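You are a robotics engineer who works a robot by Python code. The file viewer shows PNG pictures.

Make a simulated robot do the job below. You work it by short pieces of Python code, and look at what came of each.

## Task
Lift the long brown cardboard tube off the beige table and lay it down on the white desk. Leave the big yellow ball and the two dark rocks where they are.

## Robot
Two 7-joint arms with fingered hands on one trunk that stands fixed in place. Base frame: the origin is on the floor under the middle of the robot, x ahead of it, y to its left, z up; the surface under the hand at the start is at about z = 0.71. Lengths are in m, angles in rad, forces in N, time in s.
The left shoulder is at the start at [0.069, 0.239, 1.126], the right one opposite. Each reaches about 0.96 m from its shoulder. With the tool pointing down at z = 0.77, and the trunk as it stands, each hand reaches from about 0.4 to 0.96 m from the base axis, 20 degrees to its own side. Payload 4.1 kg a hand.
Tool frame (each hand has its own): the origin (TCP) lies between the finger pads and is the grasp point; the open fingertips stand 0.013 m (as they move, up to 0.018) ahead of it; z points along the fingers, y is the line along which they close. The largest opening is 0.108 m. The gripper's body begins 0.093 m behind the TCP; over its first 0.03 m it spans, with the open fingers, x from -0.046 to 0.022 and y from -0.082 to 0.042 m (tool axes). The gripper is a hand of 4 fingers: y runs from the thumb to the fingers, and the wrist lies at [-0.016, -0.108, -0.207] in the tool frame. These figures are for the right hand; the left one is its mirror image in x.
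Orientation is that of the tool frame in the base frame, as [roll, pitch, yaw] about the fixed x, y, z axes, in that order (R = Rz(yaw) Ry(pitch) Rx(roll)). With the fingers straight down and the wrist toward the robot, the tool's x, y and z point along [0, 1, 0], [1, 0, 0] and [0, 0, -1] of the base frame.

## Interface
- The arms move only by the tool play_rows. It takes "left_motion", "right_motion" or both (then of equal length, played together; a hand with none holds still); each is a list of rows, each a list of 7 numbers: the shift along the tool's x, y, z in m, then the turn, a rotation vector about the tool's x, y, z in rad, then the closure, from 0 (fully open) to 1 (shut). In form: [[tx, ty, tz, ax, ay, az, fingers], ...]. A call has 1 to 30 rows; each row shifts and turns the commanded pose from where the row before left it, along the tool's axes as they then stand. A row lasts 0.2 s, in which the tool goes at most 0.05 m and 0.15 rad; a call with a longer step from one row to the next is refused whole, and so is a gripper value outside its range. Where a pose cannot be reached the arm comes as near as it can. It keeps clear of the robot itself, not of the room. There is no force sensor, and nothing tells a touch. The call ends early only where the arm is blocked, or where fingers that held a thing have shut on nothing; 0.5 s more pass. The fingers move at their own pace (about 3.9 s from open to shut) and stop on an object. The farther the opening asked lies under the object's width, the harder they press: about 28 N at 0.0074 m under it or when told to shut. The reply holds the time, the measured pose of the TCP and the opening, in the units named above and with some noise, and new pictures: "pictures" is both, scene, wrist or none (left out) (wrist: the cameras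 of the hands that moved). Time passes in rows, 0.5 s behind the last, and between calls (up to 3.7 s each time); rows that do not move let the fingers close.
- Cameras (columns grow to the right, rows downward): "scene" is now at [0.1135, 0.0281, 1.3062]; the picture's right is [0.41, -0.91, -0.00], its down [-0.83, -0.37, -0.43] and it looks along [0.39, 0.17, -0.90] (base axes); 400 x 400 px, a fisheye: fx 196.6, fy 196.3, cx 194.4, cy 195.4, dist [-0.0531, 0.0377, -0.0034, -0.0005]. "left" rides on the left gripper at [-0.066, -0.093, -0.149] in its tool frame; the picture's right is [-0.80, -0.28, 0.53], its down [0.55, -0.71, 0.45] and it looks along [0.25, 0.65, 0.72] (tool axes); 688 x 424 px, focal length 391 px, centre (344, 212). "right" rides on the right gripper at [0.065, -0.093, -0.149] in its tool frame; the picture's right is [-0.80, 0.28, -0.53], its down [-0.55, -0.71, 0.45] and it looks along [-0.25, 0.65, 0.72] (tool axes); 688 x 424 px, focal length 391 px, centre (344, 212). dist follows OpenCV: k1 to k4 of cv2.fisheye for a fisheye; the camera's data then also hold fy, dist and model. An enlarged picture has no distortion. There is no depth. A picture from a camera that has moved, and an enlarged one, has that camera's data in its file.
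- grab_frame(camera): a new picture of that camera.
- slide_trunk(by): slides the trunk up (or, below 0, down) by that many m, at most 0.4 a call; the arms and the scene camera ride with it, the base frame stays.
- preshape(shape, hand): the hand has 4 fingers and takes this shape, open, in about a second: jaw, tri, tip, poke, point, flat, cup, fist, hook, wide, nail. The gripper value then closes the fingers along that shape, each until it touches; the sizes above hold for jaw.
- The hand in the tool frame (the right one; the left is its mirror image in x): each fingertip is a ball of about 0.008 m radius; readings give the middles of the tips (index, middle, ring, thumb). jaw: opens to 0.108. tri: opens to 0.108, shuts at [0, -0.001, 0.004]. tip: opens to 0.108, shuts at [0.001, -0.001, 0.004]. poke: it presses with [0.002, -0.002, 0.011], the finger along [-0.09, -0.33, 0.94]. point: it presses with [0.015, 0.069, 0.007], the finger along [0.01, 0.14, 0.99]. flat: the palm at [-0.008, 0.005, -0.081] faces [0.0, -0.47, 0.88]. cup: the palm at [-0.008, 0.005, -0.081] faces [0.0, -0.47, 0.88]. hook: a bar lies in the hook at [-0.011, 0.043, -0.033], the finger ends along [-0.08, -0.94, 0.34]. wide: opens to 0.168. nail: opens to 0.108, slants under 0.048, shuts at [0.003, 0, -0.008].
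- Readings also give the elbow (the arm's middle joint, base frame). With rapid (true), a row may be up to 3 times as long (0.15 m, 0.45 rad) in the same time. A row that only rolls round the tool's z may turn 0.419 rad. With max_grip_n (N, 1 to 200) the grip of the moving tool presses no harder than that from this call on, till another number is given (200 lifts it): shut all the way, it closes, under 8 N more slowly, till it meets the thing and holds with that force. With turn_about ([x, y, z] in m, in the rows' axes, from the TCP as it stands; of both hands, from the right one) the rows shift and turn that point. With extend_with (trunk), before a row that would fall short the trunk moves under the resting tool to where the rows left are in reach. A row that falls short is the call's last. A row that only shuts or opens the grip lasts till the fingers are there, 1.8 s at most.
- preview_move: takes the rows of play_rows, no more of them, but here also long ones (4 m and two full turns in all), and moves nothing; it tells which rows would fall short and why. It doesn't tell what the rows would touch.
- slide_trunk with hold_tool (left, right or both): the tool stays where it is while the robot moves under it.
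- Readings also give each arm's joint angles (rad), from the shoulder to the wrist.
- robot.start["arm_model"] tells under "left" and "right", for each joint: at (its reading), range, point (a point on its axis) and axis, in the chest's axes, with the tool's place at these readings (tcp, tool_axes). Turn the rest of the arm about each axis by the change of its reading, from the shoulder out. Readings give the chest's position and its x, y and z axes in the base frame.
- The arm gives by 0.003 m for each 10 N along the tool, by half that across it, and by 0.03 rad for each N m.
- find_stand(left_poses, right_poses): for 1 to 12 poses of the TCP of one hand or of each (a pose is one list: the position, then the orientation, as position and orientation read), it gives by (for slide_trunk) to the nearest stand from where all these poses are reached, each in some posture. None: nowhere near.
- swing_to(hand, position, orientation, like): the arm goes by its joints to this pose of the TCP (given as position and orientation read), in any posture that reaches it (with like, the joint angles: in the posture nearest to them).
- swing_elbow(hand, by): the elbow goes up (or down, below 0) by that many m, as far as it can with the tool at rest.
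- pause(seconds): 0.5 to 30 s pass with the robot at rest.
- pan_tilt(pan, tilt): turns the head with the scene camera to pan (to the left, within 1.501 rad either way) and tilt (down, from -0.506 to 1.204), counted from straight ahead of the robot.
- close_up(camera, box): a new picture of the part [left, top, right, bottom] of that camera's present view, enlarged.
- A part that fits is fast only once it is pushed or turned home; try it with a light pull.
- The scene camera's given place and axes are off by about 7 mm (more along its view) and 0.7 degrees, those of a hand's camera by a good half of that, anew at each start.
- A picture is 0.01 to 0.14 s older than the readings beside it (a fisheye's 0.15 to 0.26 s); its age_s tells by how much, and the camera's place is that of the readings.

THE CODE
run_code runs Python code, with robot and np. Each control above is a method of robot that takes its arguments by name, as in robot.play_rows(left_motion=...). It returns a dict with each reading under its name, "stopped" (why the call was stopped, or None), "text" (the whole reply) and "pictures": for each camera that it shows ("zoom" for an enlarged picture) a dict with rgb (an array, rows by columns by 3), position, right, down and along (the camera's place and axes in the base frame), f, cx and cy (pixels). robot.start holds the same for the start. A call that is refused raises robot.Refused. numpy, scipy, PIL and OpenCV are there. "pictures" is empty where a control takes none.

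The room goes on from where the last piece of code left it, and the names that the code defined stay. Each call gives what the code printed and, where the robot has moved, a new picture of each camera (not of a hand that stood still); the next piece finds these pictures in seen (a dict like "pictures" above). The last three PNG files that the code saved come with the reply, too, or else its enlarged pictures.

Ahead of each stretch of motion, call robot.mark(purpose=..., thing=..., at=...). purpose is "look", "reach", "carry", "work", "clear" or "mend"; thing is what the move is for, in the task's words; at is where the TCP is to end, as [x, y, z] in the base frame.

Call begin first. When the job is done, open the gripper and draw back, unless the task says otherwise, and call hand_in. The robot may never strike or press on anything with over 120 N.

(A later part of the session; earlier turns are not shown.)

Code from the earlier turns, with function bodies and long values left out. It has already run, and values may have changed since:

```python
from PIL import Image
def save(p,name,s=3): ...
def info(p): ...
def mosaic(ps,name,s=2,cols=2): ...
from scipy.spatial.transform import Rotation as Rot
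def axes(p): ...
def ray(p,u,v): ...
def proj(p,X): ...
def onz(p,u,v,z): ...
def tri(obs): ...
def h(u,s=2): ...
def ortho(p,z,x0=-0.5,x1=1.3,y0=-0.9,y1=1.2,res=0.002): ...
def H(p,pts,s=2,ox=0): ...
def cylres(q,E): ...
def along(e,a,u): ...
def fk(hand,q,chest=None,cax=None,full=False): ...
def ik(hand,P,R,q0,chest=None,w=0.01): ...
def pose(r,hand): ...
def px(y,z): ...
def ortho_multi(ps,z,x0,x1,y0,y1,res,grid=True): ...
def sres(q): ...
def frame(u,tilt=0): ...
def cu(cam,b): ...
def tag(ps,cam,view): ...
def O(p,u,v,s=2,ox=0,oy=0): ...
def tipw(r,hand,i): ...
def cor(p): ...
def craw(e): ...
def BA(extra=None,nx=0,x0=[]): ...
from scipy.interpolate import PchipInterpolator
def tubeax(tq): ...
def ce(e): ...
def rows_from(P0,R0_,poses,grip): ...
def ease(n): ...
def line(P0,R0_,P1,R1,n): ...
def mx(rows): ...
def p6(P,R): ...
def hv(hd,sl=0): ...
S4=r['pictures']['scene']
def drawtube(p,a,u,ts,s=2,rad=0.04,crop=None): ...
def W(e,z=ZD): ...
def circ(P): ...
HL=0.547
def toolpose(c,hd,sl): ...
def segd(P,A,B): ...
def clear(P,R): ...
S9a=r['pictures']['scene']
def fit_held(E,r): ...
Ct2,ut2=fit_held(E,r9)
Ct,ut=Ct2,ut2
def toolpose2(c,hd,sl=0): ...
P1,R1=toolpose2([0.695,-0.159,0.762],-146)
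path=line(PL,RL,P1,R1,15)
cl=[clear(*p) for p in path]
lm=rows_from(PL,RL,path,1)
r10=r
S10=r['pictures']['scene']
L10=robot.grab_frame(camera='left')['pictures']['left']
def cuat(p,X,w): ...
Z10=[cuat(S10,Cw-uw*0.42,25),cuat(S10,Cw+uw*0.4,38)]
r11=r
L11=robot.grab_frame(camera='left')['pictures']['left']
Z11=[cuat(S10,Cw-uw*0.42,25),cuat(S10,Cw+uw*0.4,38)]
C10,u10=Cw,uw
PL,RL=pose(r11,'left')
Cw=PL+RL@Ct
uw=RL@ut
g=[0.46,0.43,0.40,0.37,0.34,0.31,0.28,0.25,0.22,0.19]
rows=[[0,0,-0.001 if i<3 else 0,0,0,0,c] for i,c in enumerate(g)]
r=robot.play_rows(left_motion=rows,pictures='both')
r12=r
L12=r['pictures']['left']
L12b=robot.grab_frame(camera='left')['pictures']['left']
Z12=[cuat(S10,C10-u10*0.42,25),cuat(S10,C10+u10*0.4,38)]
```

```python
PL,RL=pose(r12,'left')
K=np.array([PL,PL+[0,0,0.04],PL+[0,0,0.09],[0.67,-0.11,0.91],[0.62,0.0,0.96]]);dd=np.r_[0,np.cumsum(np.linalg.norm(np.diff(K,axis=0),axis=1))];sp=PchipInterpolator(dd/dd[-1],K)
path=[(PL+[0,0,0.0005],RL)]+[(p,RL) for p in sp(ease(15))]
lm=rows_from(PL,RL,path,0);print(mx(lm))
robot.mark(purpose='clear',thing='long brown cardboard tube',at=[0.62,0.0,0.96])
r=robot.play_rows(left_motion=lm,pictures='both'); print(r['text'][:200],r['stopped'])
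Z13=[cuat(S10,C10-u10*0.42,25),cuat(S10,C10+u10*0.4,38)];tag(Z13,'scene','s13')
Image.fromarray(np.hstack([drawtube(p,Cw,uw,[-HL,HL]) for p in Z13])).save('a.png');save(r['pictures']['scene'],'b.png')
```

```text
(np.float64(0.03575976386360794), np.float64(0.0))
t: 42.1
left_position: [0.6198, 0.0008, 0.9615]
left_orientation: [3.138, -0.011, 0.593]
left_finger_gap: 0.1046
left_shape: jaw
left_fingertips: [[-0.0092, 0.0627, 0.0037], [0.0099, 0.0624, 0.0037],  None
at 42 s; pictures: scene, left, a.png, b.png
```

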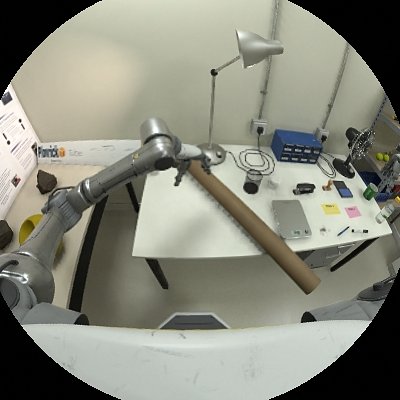

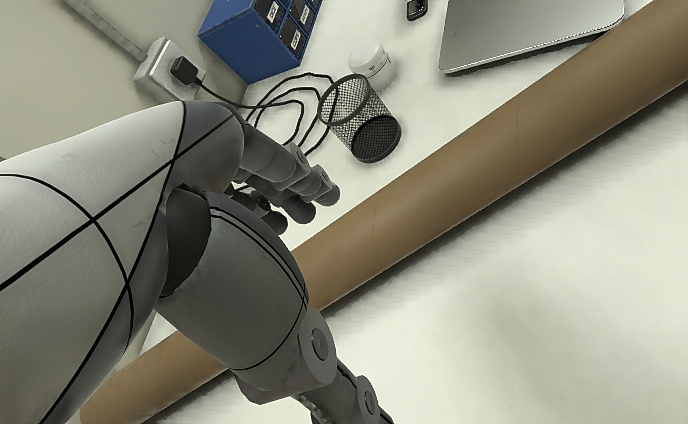

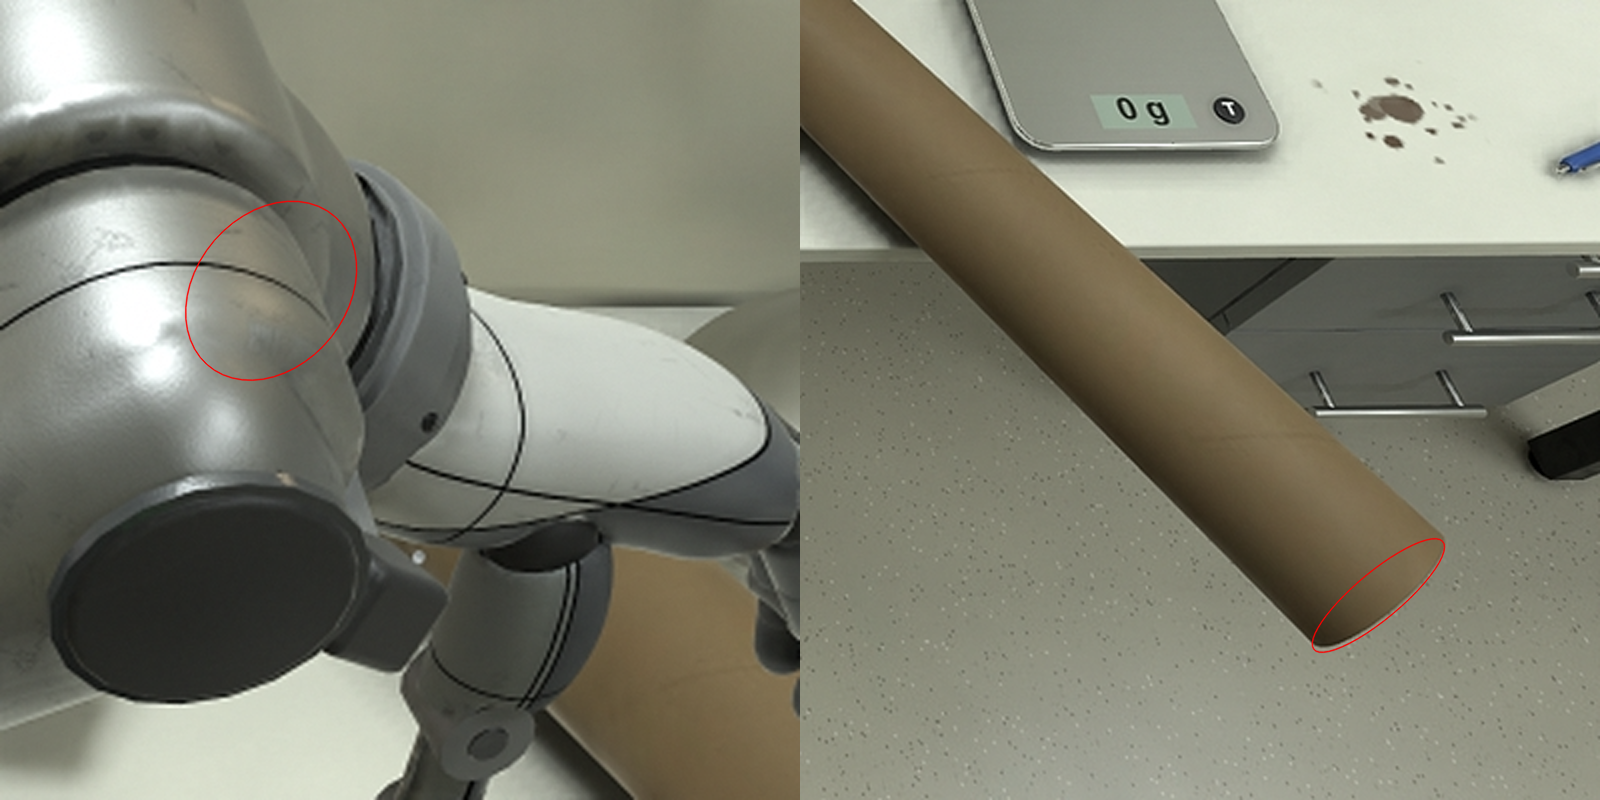

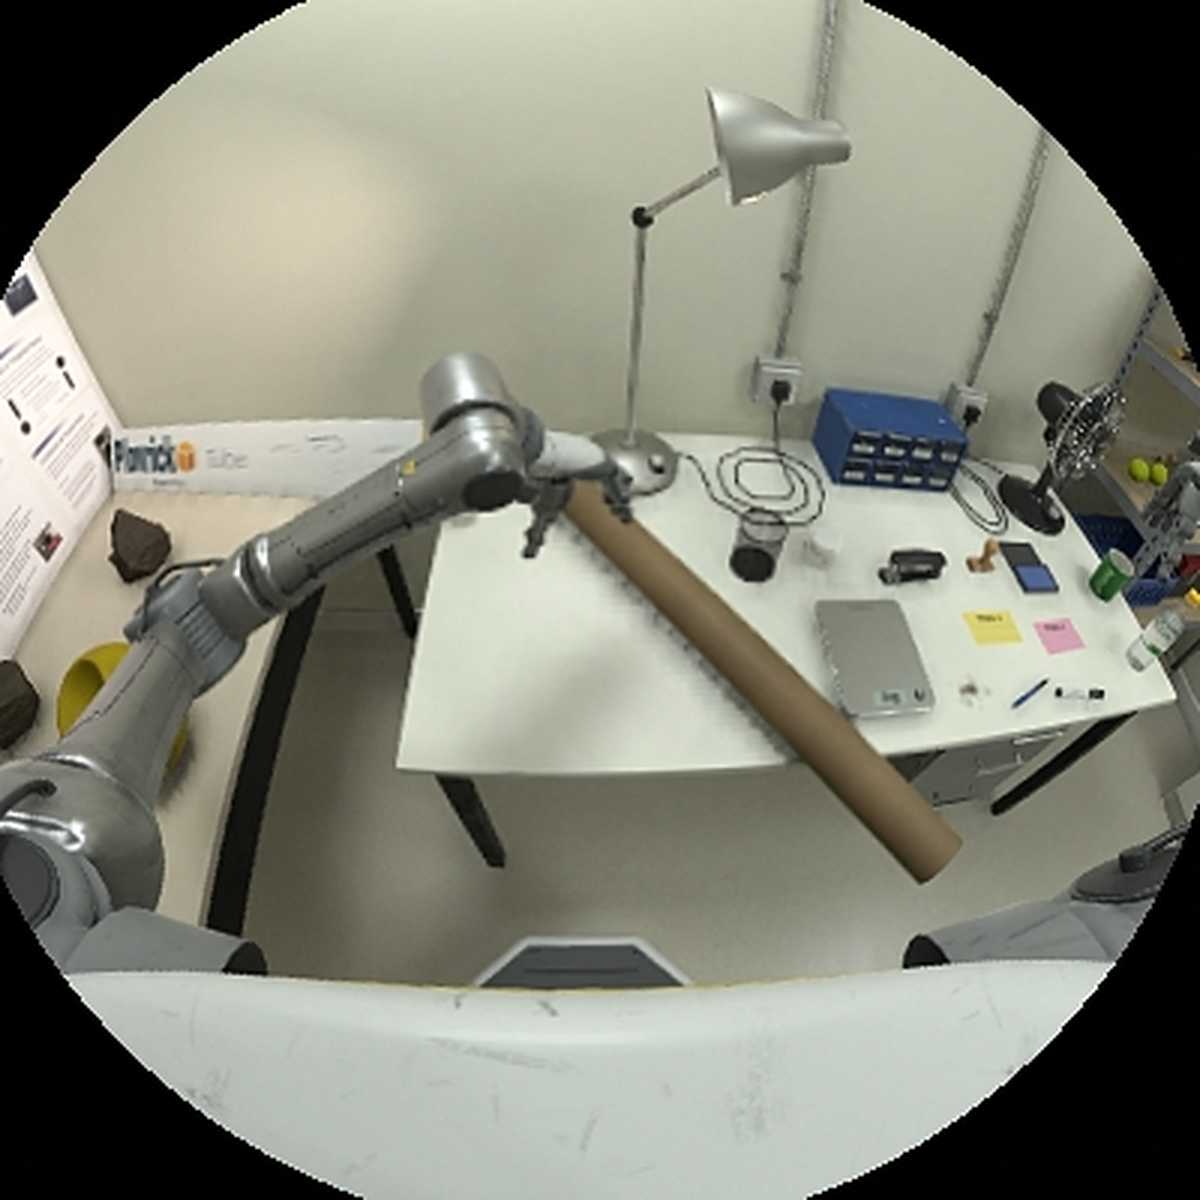

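```python
robot.pause(seconds=2)
z=cuat(S10,C10+u10*0.4,38);tag([z],'scene','s14');L14=robot.grab_frame(camera='left')['pictures']['left'];tag([L14],'left','l14')
Image.fromarray(np.hstack([drawtube(p,Cw,uw,[HL]) for p in (Z13[1],z)])).save('a.png');Image.fromarray(drawtube(L14,Cw,uw,[-HL,0,0.2])).save('b.png')
Image.fromarray(np.hstack([drawtube(p,Cw,uw,[],3,crop=[40,90,360,230]) for p in (S4,S9a)])).save('c.png')
```

```text
at 44 s; pictures: scene, a.png, b.png, c.png
```

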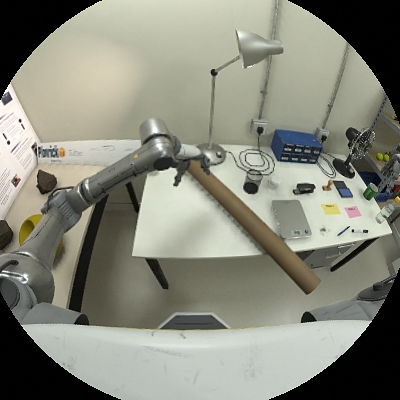

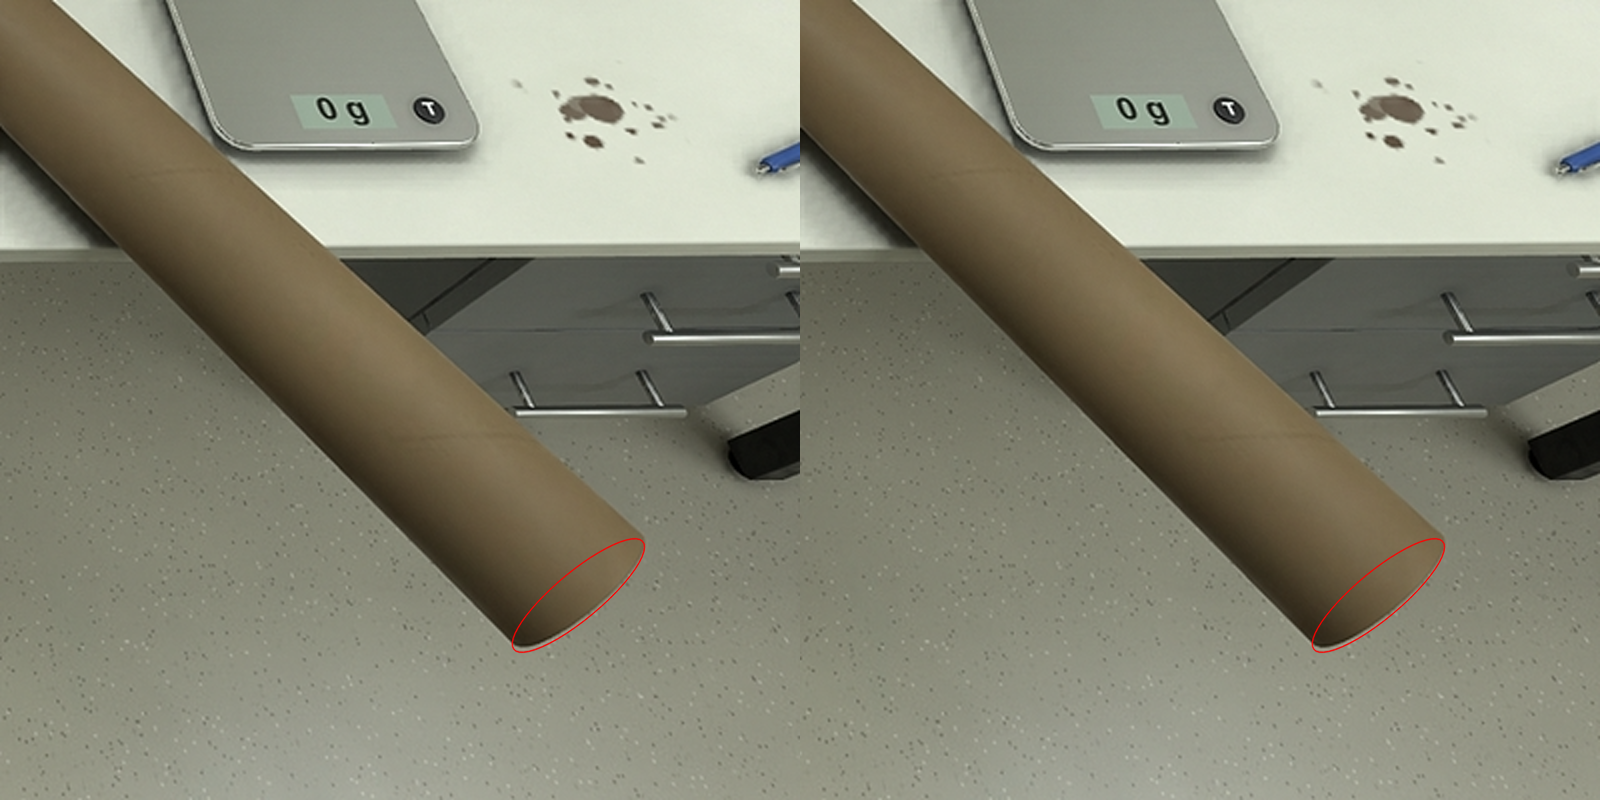

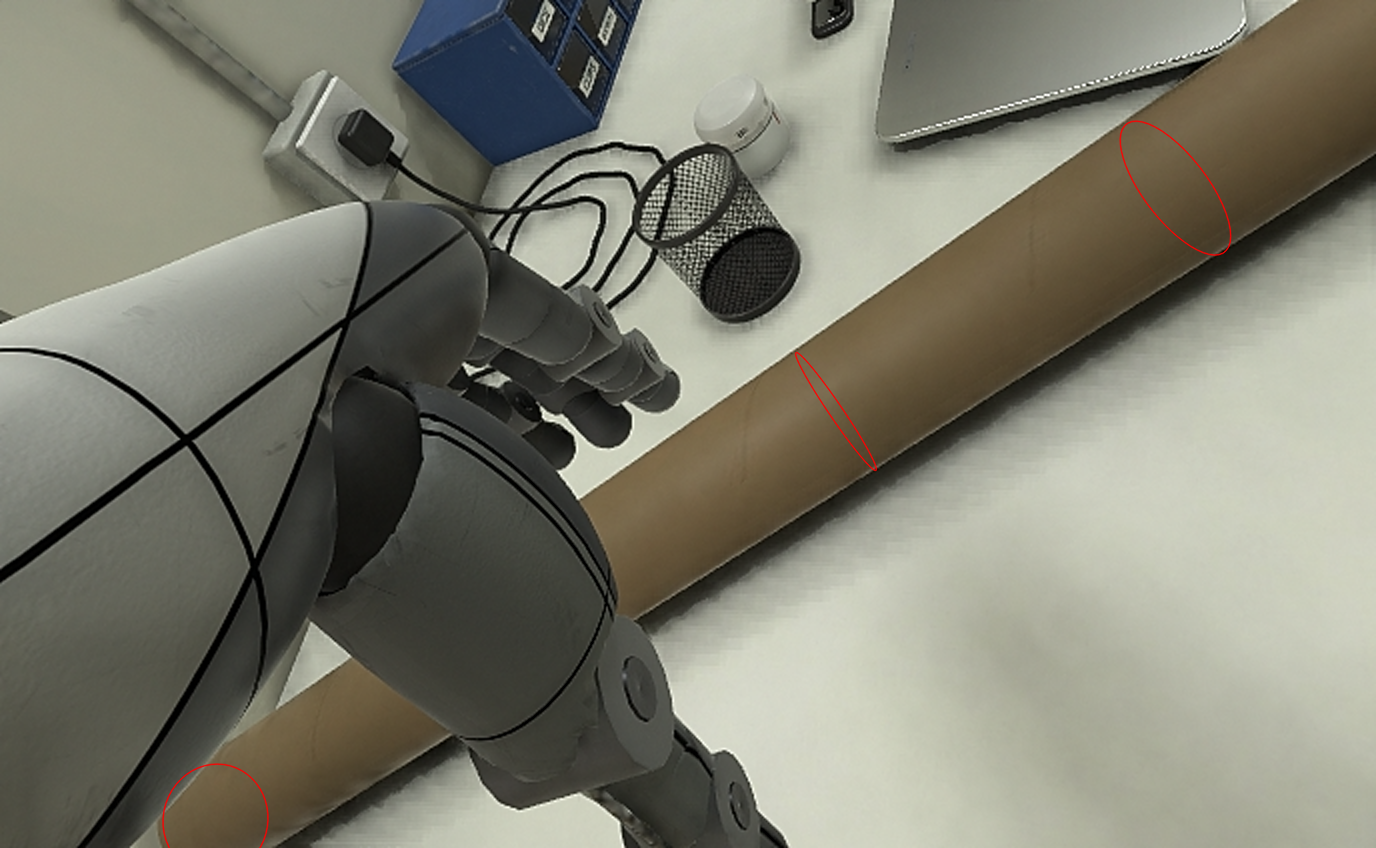

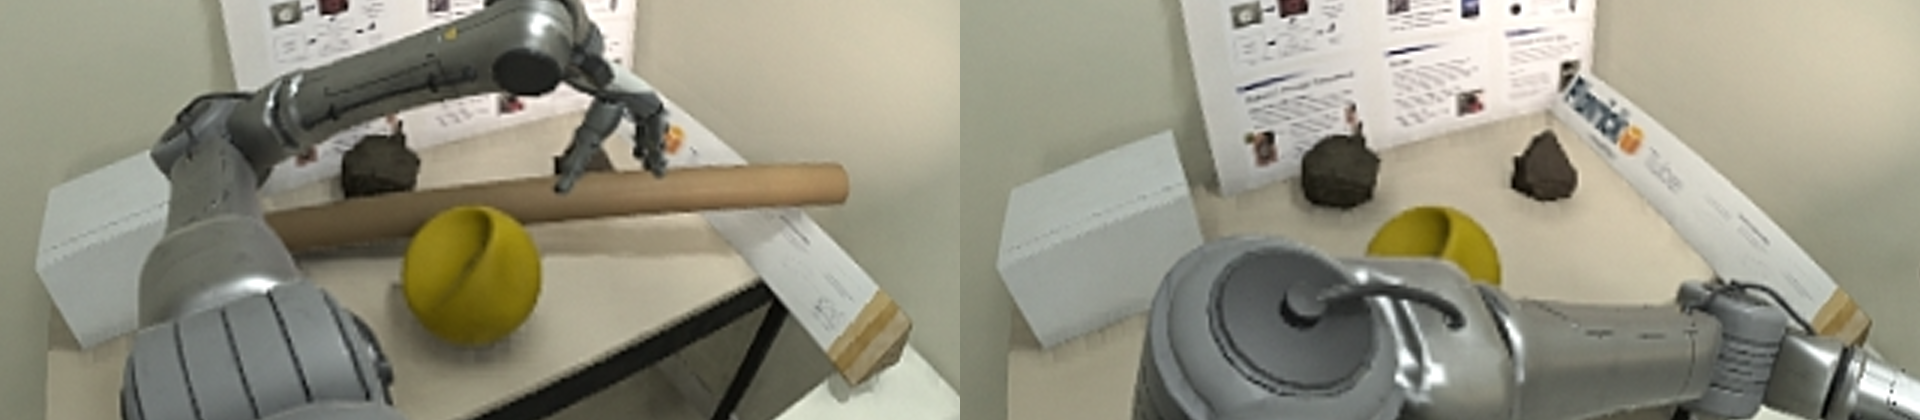

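Request:
hand_in()

```text
Handed in.
```

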